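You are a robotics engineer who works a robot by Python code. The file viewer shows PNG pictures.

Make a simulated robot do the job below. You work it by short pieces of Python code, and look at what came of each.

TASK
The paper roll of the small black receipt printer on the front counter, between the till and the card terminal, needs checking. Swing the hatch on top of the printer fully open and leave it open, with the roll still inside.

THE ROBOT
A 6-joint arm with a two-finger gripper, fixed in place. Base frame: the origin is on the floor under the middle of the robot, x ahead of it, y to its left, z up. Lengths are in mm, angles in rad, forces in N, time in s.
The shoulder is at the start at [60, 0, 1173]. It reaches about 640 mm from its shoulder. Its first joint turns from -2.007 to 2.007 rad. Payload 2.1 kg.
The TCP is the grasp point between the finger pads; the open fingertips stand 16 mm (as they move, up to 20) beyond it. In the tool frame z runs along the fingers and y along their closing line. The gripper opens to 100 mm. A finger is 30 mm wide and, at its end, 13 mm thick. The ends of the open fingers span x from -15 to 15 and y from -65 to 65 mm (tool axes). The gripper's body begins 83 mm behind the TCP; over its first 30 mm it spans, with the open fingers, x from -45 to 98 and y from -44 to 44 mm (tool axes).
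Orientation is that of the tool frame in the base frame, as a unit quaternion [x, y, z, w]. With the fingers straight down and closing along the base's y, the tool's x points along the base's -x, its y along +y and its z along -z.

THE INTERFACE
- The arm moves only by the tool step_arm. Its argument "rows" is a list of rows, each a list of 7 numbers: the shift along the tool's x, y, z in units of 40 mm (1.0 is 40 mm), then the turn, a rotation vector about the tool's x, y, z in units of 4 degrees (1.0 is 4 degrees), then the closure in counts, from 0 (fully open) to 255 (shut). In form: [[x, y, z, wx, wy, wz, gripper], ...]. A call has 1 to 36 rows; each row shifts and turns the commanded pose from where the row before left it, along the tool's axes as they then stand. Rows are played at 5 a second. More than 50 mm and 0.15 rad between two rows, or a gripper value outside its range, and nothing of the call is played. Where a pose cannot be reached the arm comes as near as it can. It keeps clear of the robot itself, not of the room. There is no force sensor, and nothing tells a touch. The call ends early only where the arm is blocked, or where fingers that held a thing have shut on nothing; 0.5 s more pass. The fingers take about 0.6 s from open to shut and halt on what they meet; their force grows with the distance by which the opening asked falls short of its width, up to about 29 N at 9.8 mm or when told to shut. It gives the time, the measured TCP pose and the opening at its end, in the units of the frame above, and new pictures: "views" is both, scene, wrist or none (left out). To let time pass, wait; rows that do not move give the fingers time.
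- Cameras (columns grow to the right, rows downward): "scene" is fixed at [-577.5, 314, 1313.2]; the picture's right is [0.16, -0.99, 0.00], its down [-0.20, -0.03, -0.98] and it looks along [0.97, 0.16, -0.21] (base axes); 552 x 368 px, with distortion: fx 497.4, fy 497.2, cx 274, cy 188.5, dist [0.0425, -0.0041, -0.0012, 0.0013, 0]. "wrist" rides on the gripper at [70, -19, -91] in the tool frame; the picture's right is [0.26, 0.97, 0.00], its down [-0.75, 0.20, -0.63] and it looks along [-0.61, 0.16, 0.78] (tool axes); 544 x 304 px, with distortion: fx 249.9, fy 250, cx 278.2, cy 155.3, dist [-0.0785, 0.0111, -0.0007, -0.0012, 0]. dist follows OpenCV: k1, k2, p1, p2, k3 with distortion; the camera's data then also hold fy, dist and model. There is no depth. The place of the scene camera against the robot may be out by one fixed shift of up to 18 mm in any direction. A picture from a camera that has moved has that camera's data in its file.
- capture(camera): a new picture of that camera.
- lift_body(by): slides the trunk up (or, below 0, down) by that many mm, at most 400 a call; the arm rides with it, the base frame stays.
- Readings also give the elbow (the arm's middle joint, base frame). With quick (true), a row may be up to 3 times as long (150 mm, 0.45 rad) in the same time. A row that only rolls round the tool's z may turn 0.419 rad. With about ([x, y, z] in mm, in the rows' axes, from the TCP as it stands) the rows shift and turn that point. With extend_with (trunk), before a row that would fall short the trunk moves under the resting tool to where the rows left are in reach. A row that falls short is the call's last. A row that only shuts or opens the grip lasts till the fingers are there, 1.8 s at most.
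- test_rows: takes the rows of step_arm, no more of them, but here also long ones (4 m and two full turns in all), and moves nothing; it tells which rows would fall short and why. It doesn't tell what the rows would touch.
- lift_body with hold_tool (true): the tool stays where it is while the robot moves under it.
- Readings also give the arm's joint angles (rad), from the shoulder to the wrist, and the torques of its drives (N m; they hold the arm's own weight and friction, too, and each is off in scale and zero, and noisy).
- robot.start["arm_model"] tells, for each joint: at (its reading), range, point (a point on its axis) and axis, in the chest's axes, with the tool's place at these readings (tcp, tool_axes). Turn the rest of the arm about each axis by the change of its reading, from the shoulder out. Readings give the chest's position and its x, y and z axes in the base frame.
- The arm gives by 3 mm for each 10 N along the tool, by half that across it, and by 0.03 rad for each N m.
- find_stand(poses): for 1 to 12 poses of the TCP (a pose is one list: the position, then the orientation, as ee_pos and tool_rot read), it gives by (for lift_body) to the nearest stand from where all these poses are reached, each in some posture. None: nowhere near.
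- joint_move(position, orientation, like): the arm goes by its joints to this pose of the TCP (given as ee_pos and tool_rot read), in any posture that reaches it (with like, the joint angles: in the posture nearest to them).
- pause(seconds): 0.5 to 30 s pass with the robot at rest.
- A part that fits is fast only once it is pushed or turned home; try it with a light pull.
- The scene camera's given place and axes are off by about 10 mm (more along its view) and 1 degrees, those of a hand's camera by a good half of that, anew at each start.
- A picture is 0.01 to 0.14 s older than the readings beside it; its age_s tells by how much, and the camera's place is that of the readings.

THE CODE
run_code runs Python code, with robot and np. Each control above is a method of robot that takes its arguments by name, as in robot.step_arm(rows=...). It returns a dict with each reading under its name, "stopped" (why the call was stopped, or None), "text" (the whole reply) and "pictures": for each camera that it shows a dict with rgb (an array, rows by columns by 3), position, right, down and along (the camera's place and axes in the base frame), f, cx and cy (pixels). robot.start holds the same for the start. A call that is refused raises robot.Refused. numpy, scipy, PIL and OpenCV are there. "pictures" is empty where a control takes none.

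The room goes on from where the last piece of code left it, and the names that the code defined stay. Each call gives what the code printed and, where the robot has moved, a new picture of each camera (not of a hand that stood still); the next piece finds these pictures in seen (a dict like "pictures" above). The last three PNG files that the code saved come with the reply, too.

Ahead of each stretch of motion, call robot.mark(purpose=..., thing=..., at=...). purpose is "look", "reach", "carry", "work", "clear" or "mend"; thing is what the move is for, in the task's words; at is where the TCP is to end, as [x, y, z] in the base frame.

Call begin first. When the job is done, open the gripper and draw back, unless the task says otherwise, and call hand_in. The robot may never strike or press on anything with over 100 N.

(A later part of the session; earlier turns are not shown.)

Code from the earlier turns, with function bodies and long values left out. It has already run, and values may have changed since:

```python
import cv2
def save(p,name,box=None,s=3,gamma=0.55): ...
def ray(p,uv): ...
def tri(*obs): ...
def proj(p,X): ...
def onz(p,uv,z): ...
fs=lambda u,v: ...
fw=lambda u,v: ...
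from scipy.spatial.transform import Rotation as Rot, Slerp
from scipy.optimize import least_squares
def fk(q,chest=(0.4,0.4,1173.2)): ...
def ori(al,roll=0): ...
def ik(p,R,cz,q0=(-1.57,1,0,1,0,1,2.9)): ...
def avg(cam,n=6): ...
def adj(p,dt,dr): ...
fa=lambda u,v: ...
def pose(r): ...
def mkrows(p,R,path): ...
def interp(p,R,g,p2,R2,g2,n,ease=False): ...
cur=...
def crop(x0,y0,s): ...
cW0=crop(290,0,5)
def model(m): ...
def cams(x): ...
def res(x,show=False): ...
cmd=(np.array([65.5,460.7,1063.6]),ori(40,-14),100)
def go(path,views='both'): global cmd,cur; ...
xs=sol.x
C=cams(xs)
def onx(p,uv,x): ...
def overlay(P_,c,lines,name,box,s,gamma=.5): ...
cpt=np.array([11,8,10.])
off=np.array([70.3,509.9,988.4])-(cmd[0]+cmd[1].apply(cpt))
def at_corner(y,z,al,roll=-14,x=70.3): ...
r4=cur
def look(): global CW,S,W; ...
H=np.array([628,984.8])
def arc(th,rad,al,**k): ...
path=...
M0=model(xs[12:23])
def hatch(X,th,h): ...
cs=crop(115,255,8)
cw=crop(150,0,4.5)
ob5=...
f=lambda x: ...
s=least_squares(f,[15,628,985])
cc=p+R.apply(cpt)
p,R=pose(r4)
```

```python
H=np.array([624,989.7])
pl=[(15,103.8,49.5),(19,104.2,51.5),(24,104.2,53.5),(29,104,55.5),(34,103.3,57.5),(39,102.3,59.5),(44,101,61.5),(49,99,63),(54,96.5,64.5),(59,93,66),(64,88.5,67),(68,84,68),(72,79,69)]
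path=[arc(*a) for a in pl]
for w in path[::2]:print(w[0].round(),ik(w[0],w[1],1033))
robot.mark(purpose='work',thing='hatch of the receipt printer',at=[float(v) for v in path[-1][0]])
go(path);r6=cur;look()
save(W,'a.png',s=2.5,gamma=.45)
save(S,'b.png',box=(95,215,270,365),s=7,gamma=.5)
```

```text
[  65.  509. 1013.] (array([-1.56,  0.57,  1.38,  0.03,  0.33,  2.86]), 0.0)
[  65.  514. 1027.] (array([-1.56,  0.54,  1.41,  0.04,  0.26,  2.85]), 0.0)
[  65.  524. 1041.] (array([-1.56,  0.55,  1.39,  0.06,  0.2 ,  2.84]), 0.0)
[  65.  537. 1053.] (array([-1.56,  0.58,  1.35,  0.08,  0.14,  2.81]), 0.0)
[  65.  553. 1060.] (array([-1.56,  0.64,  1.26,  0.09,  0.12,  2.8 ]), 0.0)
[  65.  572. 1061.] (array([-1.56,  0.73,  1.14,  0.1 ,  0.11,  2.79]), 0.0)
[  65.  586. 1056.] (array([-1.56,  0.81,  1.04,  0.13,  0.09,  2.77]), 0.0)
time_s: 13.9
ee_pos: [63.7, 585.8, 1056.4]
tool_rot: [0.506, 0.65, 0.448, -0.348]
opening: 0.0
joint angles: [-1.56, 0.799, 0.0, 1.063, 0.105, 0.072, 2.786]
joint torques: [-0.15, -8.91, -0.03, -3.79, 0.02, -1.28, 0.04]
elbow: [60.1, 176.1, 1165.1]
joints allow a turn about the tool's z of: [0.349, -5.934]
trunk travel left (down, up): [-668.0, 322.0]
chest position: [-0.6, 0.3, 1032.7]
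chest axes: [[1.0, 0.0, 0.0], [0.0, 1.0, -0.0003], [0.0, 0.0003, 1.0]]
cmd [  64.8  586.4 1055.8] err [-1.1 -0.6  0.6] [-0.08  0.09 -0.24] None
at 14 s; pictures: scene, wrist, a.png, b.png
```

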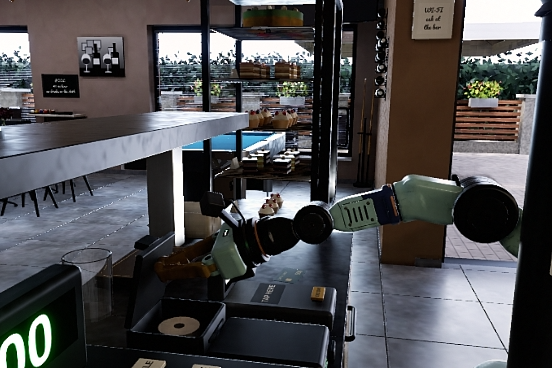

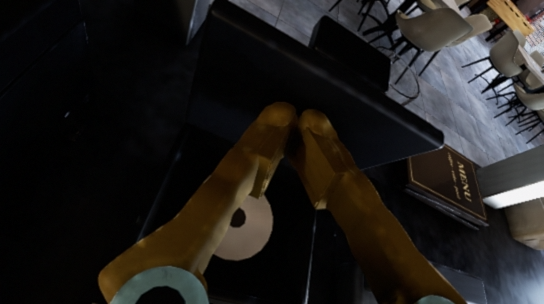

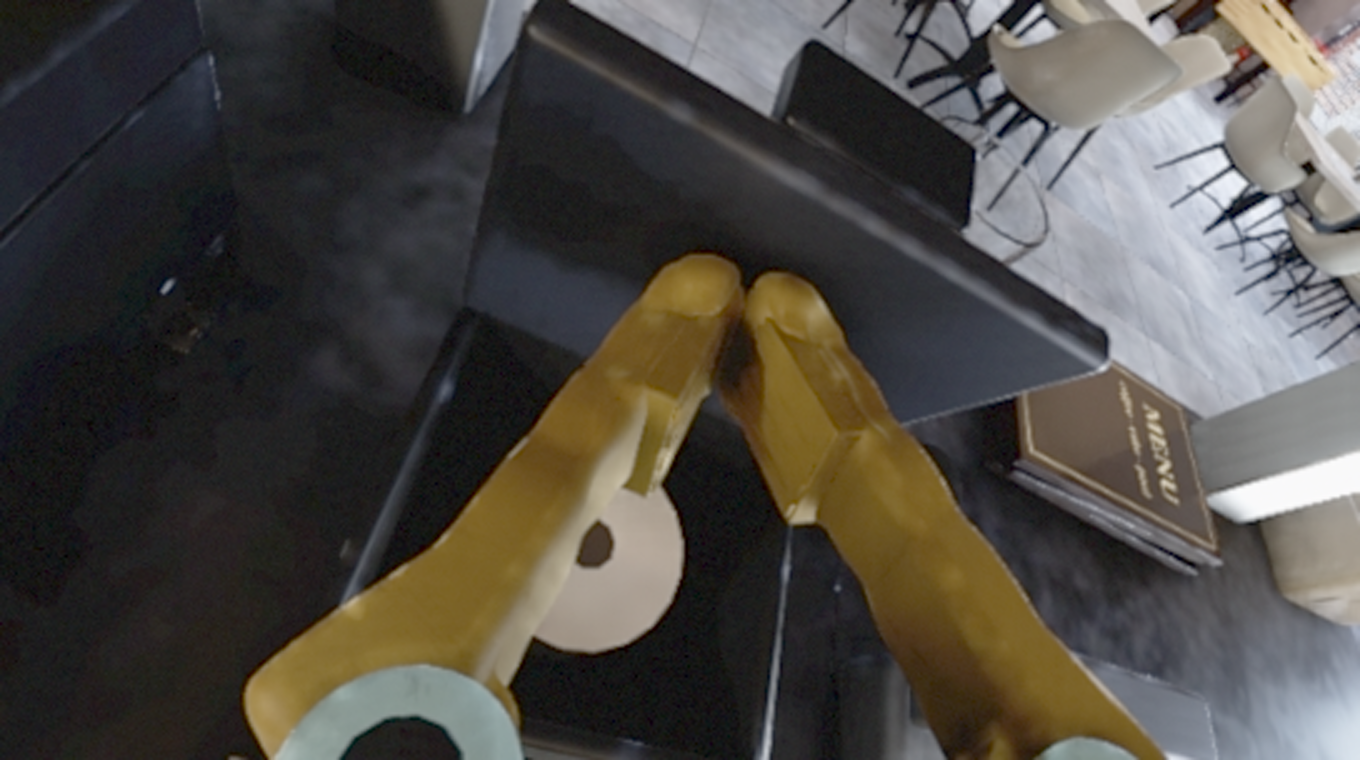

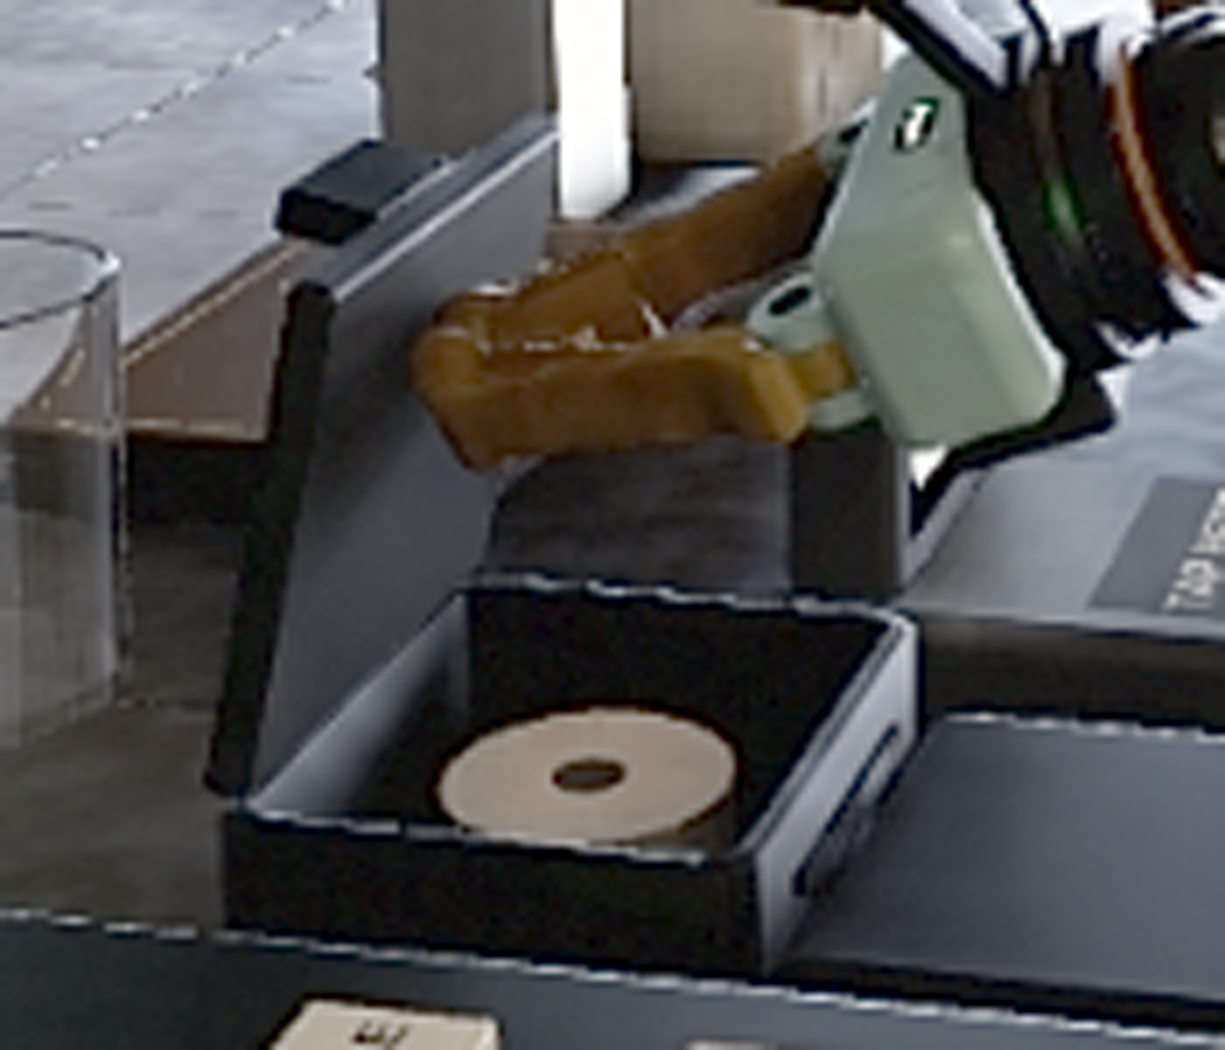

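```python
for k in ('fn','ff','bn','bf'): M0[k+'u']=M0[k]-[0,0,7.5]
cs=crop(95,215,7);cw=crop(0,0,2.5)
ob6=[(C['S'],'fn',cs(293,283)),(C['S'],'fnu',cs(334,294)),(C['S'],'ffu',cs(556,130)),(C['S'],'bn',cs(205,785)),(C['S'],'tnf',cs(284,192)),(C['S'],'tnb',cs(275,228)),(C['S'],'tff',cs(366,141)),
(CW,'fnu',cw(530,28)),(CW,'ffu',cw(1104,365)),(CW,'ff',cw(1106,330)),(CW,'tnf',cw(810,40)),(CW,'tff',cw(976,148))]
f=lambda x:np.concatenate([proj(c,hatch(M0[k],x[0],x[1:]))[0]-uv for c,k,uv in ob6])
s=least_squares(f,[75,628,985]);print(s.x,s.fun.round(1));Hh=s.x[1:]
p,R=pose(cur);cc=p+R.apply(cpt);print(cc,'in hatch frame',hatch(cc,-s.x[0],Hh))
print('jar rim centre',tri((C['S'],(87,256)),(C['W0'],cW0(1210,855))), 'base',onz(C['W0'],cW0(1040,715),902))
for th in (90,100,110,120):print(th,hatch(M0['tff'],th,Hh).round(),hatch(M0['ff'],th,Hh).round(),hatch(hatch(cc,-s.x[0],Hh)+[0,18,0],th,Hh).round())
```

```text
[ 77.82258965 625.4142135  988.78567014] [ 0.2  1.4 -0.2  1.3  0.7 -0.4  0.7  1.3 -0.4  0.6 -0.   1.1 -0.4 -0.1  1.8  3.   1.2 -1.4  0.6 -0.6  0.8 -0.9  1.2  0.1]
[  68.75817999  599.64182241 1064.63521509] in hatch frame [ 68.75817999 545.83493561 979.59283916]
jar rim centre (array([ 206.5,  795.7, 1015.8]), [2.5, 2.5]) base [216.7 814.5 902. ]
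90 [  90.  651. 1093.] [ 129.  630. 1092.] [  69.  616. 1050.]
100 [  90.  669. 1087.] [ 129.  648. 1090.] [  69.  627. 1051.]
110 [  90.  685. 1078.] [ 129.  665. 1085.] [  69.  638. 1050.]
120 [  90.  700. 1066.] [ 129.  681. 1076.] [  69.  648. 1047.]
at 14 s; pictures: none, as the robot has not moved
```

```python
path=[at_corner(*a) for a in [(605,1061.5,70),(611,1058,71),(617,1055,72),(622,1052.5,73)]]
for w in path+[at_corner(630,1050,75),at_corner(640,1046,77),at_corner(648,1040,81)]:print(w[0].round(),ik(w[0],w[1],1033))
robot.mark(purpose='work',thing='hatch of the receipt printer',at=[float(v) for v in path[-1][0]])
go(path);r7=cur;look()
save(W,'a.png',s=2.5,gamma=.45)
save(S,'b.png',box=(75,215,250,365),s=7,gamma=.5)
```

```text
[  65.  592. 1052.] (array([-1.56,  0.85,  1.01,  0.17,  0.06,  2.72]), 0.0)
[  65.  598. 1048.] (array([-1.56,  0.89,  0.97,  0.23,  0.05,  2.67]), 0.0)
[  65.  604. 1045.] (array([-1.56,  0.93,  0.92,  0.29,  0.04,  2.6 ]), 0.0)
[  65.  609. 1042.] (array([-1.56,  0.97,  0.88,  0.43,  0.03,  2.46]), 0.0)
[  65.  618. 1040.] (array([-1.56,  1.03,  0.8 ,  1.6 ,  0.01,  1.3 ]), 0.0)
[  65.  628. 1035.] (array([-1.56,  1.13,  0.66,  0.92,  0.01,  1.97]), 0.0)
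[  65.  637. 1028.] (array([-1.56,  1.23,  0.56, -0.11, -0.06,  3.  ]), 0.5)
time_s: 15.0
ee_pos: [64.6, 590.6, 1053.0]
tool_rot: [0.494, 0.628, 0.474, -0.369]
opening: 0.0
joint angles: [-1.566, 0.934, 0.0, 0.937, 0.227, -0.002, 2.672]
joint torques: [0.29, -6.79, 0.04, -6.14, -0.04, -2.43, 0.0]
elbow: [60.1, 194.0, 1136.7]
joints allow a turn about the tool's z of: [1.745, -6.109]
trunk travel left (down, up): [-668.0, 322.0]
chest position: [-0.7, -15.0, 1034.7]
chest axes: [[1.0, -0.0005, 0.0003], [0.0005, 0.9999, 0.0156], [-0.0003, -0.0156, 0.9999]]
cmd [  64.8  609.4 1042.5] err [ -0.2 -18.8  10.5] [-0.48  0.78  0.17] None
at 15 s; pictures: scene, wrist, a.png, b.png
```

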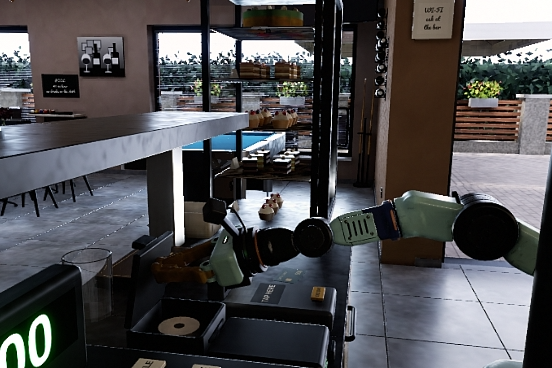

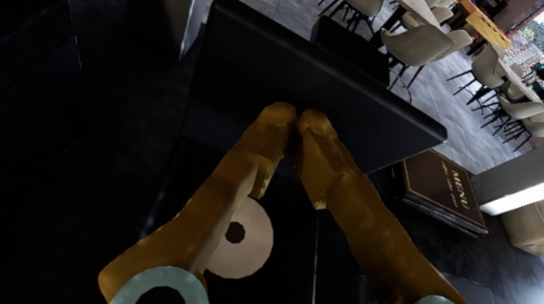

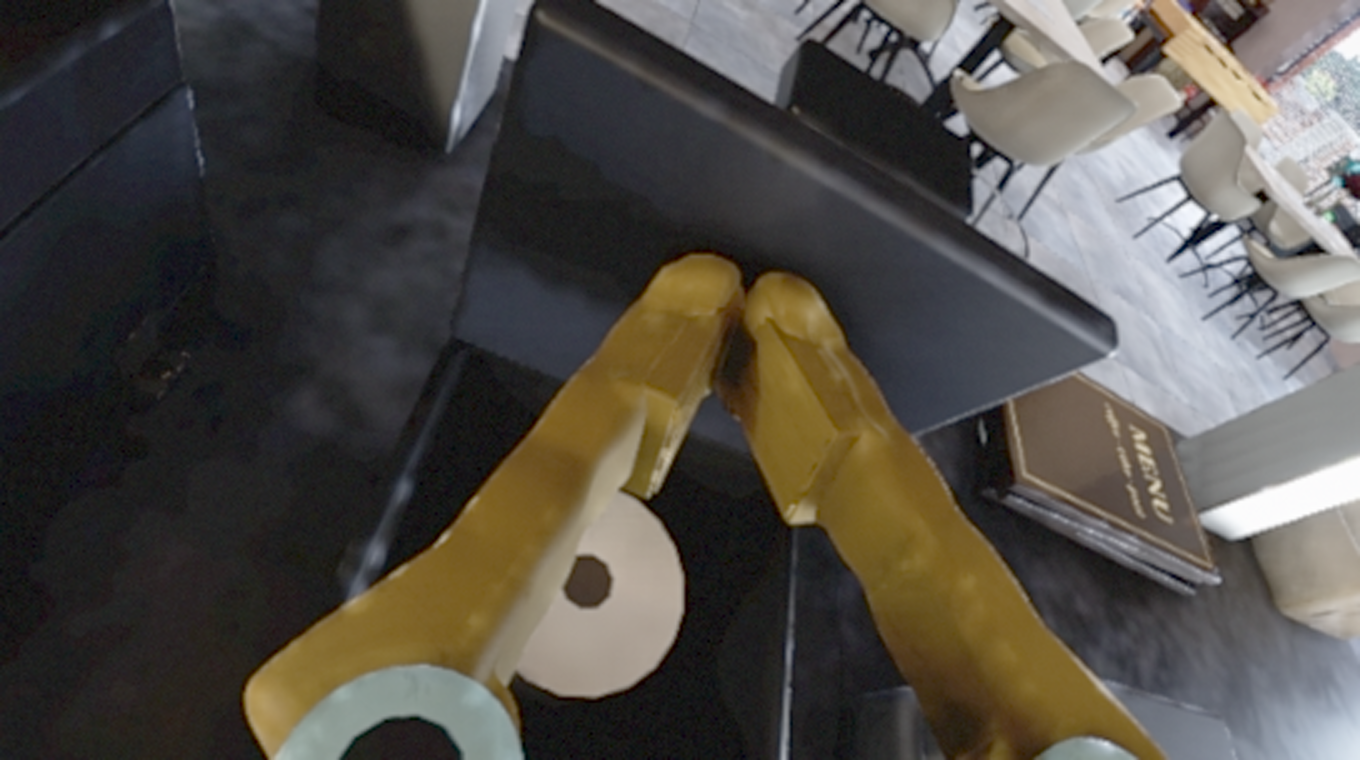

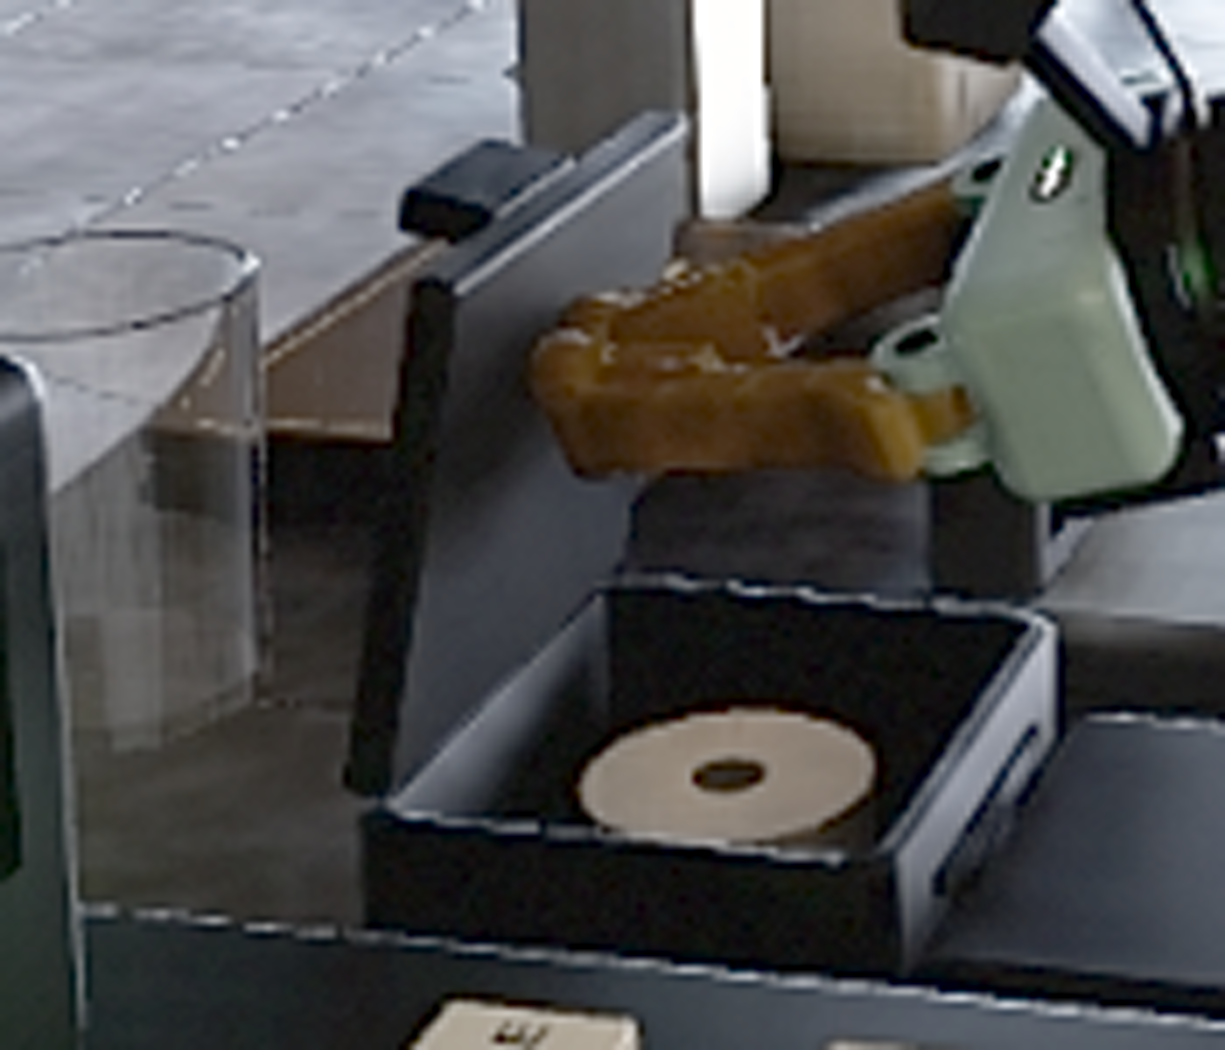

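```python
path=[at_corner(*a) for a in [(617,1055,72),(611,1058,71),(605,1061.5,70),(600,1063.5,69),(594,1064.5,68),(588,1065.5,67)]]
robot.mark(purpose='clear',thing='hatch of the receipt printer',at=[float(v) for v in path[-1][0]])
S7=S
go(path);r8=cur;look()
save(W,'a.png',s=2.5,gamma=.45)
save(S,'b.png',box=(75,215,250,365),s=7,gamma=.5)
# force estimate at the stop from the joint torques
q=np.array(r7['joint angles']);J=[]
for i in (1,3,5):
    d=np.zeros(7);d[i]=1e-4;a=fk(q+d);b=fk(q);J.append(((a[0]+a[1]@cpt)-(b[0]+b[1]@cpt))[1:]/1e-4/1000)
dt=(np.array(r7['joint torques'])-np.array(r6['joint torques']))[[1,3,5]]+[.4,0,0]
print('force y,z',np.linalg.lstsq(np.array(J),dt,rcond=None)[0])
```

```text
time_s: 16.7
ee_pos: [64.0, 573.5, 1056.8]
tool_rot: [0.512, 0.657, 0.434, -0.342]
opening: 0.0
joint angles: [-1.557, 0.735, 0.0, 1.141, 0.166, 0.094, 2.728]
joint torques: [0.14, -8.43, -0.07, -3.96, 0.0, -1.07, 0.06]
elbow: [60.6, 169.3, 1173.4]
joints allow a turn about the tool's z of: [0.349, -5.934]
trunk travel left (down, up): [-668.0, 322.0]
chest position: [-0.3, 0.1, 1033.9]
chest axes: [[1.0, 0.0002, 0.0], [-0.0002, 1.0, -0.0004], [0.0, 0.0004, 1.0]]
cmd [  64.8  574.5 1056.9] err [-0.8 -1.  -0.1] [0.25 0.18 0.05] None
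force y,z [39.03001162 -2.82830012]
at 17 s; pictures: scene, wrist, a.png, b.png
```

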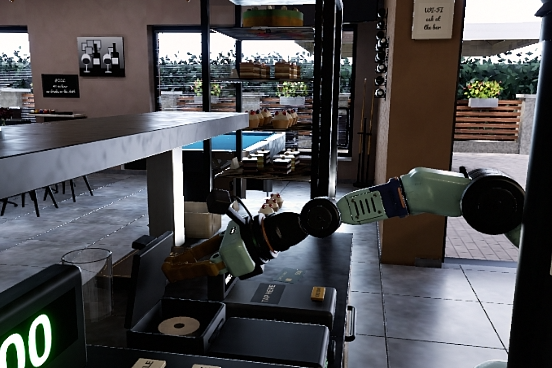

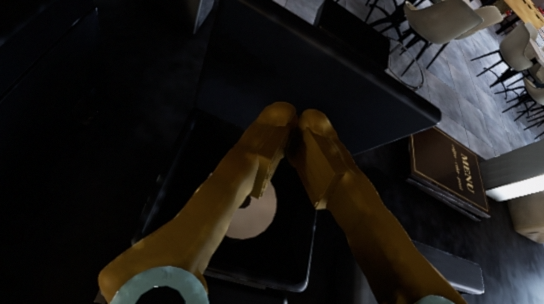

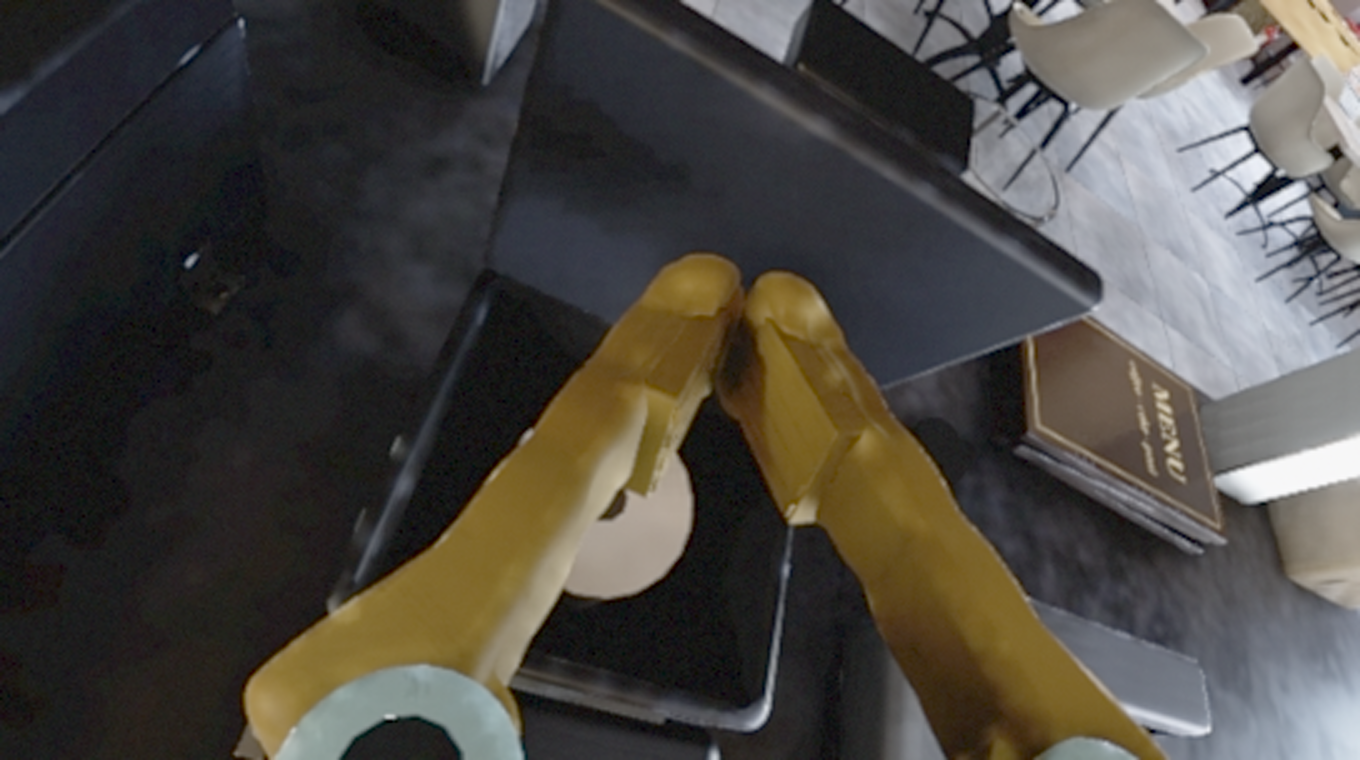

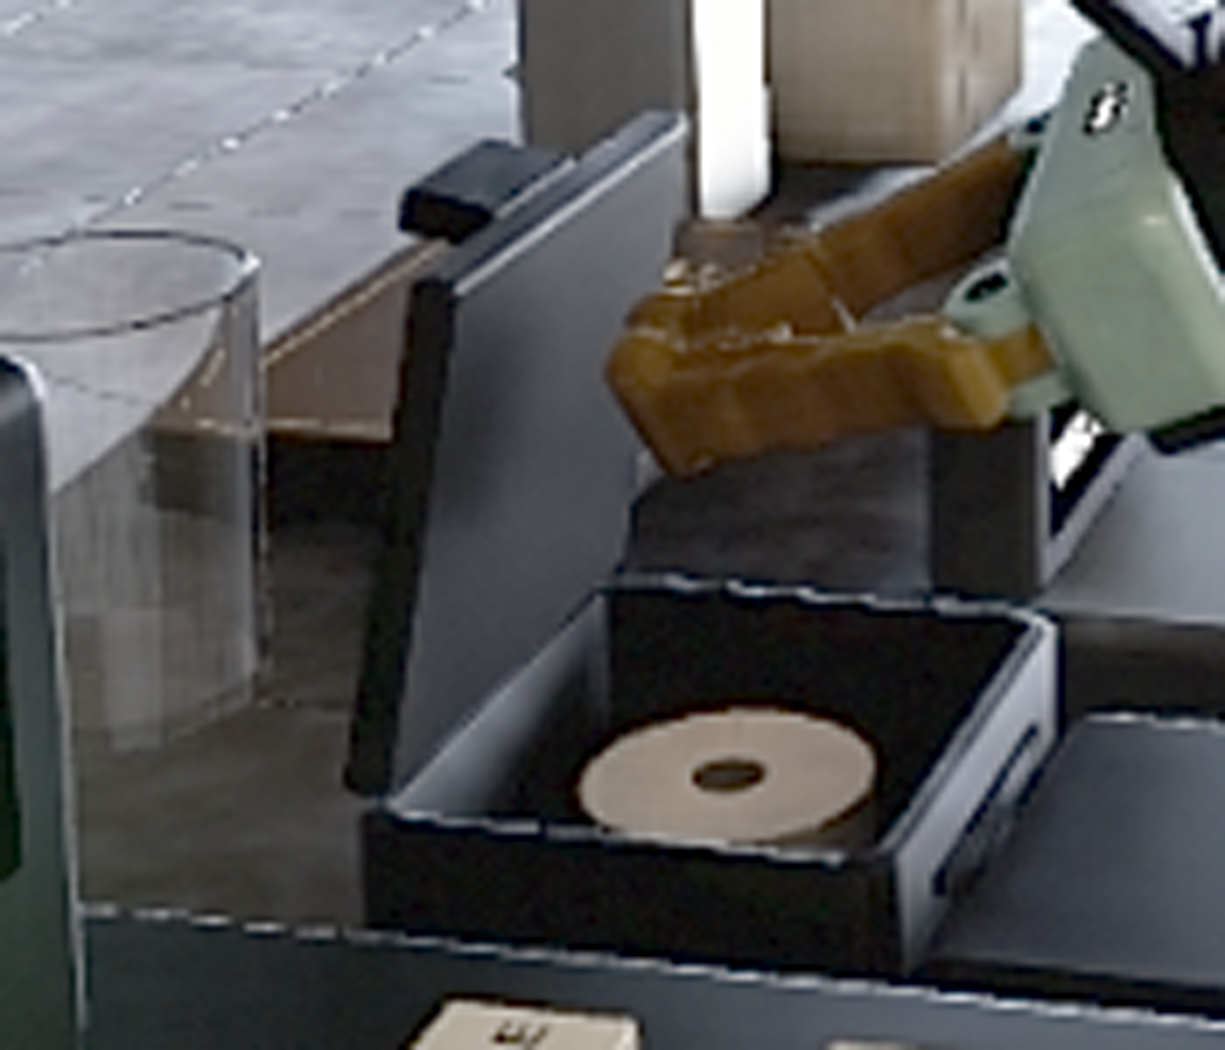

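```python
S8=S
tgt=np.array([65,440,1110.])
robot.mark(purpose='clear',thing='hatch of the receipt printer',at=[float(v) for v in tgt])
path=interp(*cmd,tgt,ori(48,-14),0,8,True)
path=[(p,R,max(0,round(g))) for p,R,g in path]
go(path);look()
save(S,'b.png',box=(60,180,370,368),s=4,gamma=.5)
g=lambda P_:np.asarray(P_['rgb']).mean(2)[230:275,126:150].astype(np.float32)
print('hatch shift px since it was on the stop',cv2.phaseCorrelate(g(S7),g(S)))
```

```text
time_s: 18.8
ee_pos: [62.8, 439.9, 1111.4]
tool_rot: [0.561, 0.721, 0.321, -0.25]
opening: 100.0
joint angles: [-1.555, 0.197, 0.0, 1.435, 0.019, 0.67, 2.868]
joint torques: [-0.27, -5.14, 0.03, -4.15, -0.01, -0.85, 0.03]
elbow: [61.3, 70.0, 1245.0]
joints allow a turn about the tool's z of: [0.0, -5.76]
trunk travel left (down, up): [-668.0, 322.0]
chest position: [-0.4, 0.1, 1033.9]
chest axes: [[1.0, 0.0, 0.0001], [0.0, 1.0, -0.0004], [-0.0001, 0.0004, 1.0]]
cmd [  65.  440. 1110.] err [-2.2 -0.1  1.4] [ 0.02  0.02 -0.22] None
hatch shift px since it was on the stop ((0.1657858905767835, 0.43852783597147393), 0.9623796477361962)
at 19 s; pictures: scene, wrist, b.png
```

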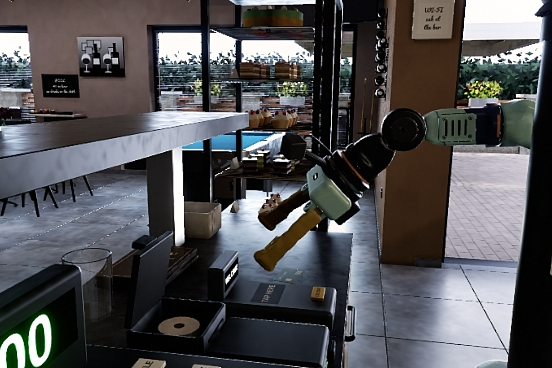

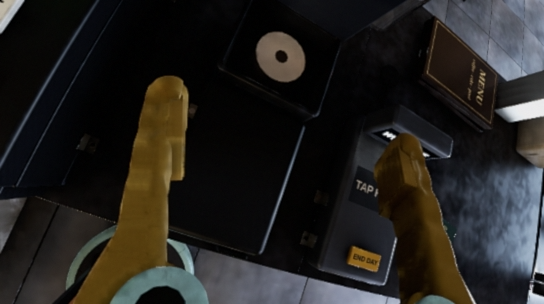

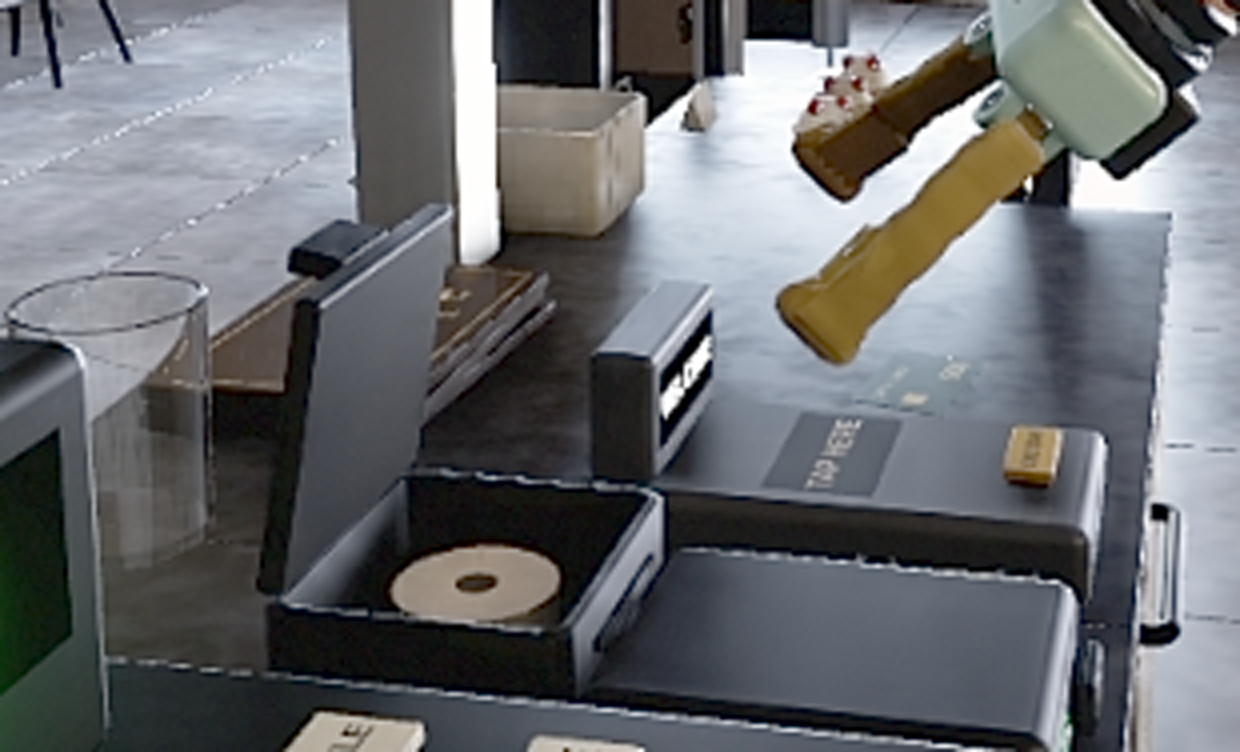

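Request:
hand_in()

```text
Handed in.
```

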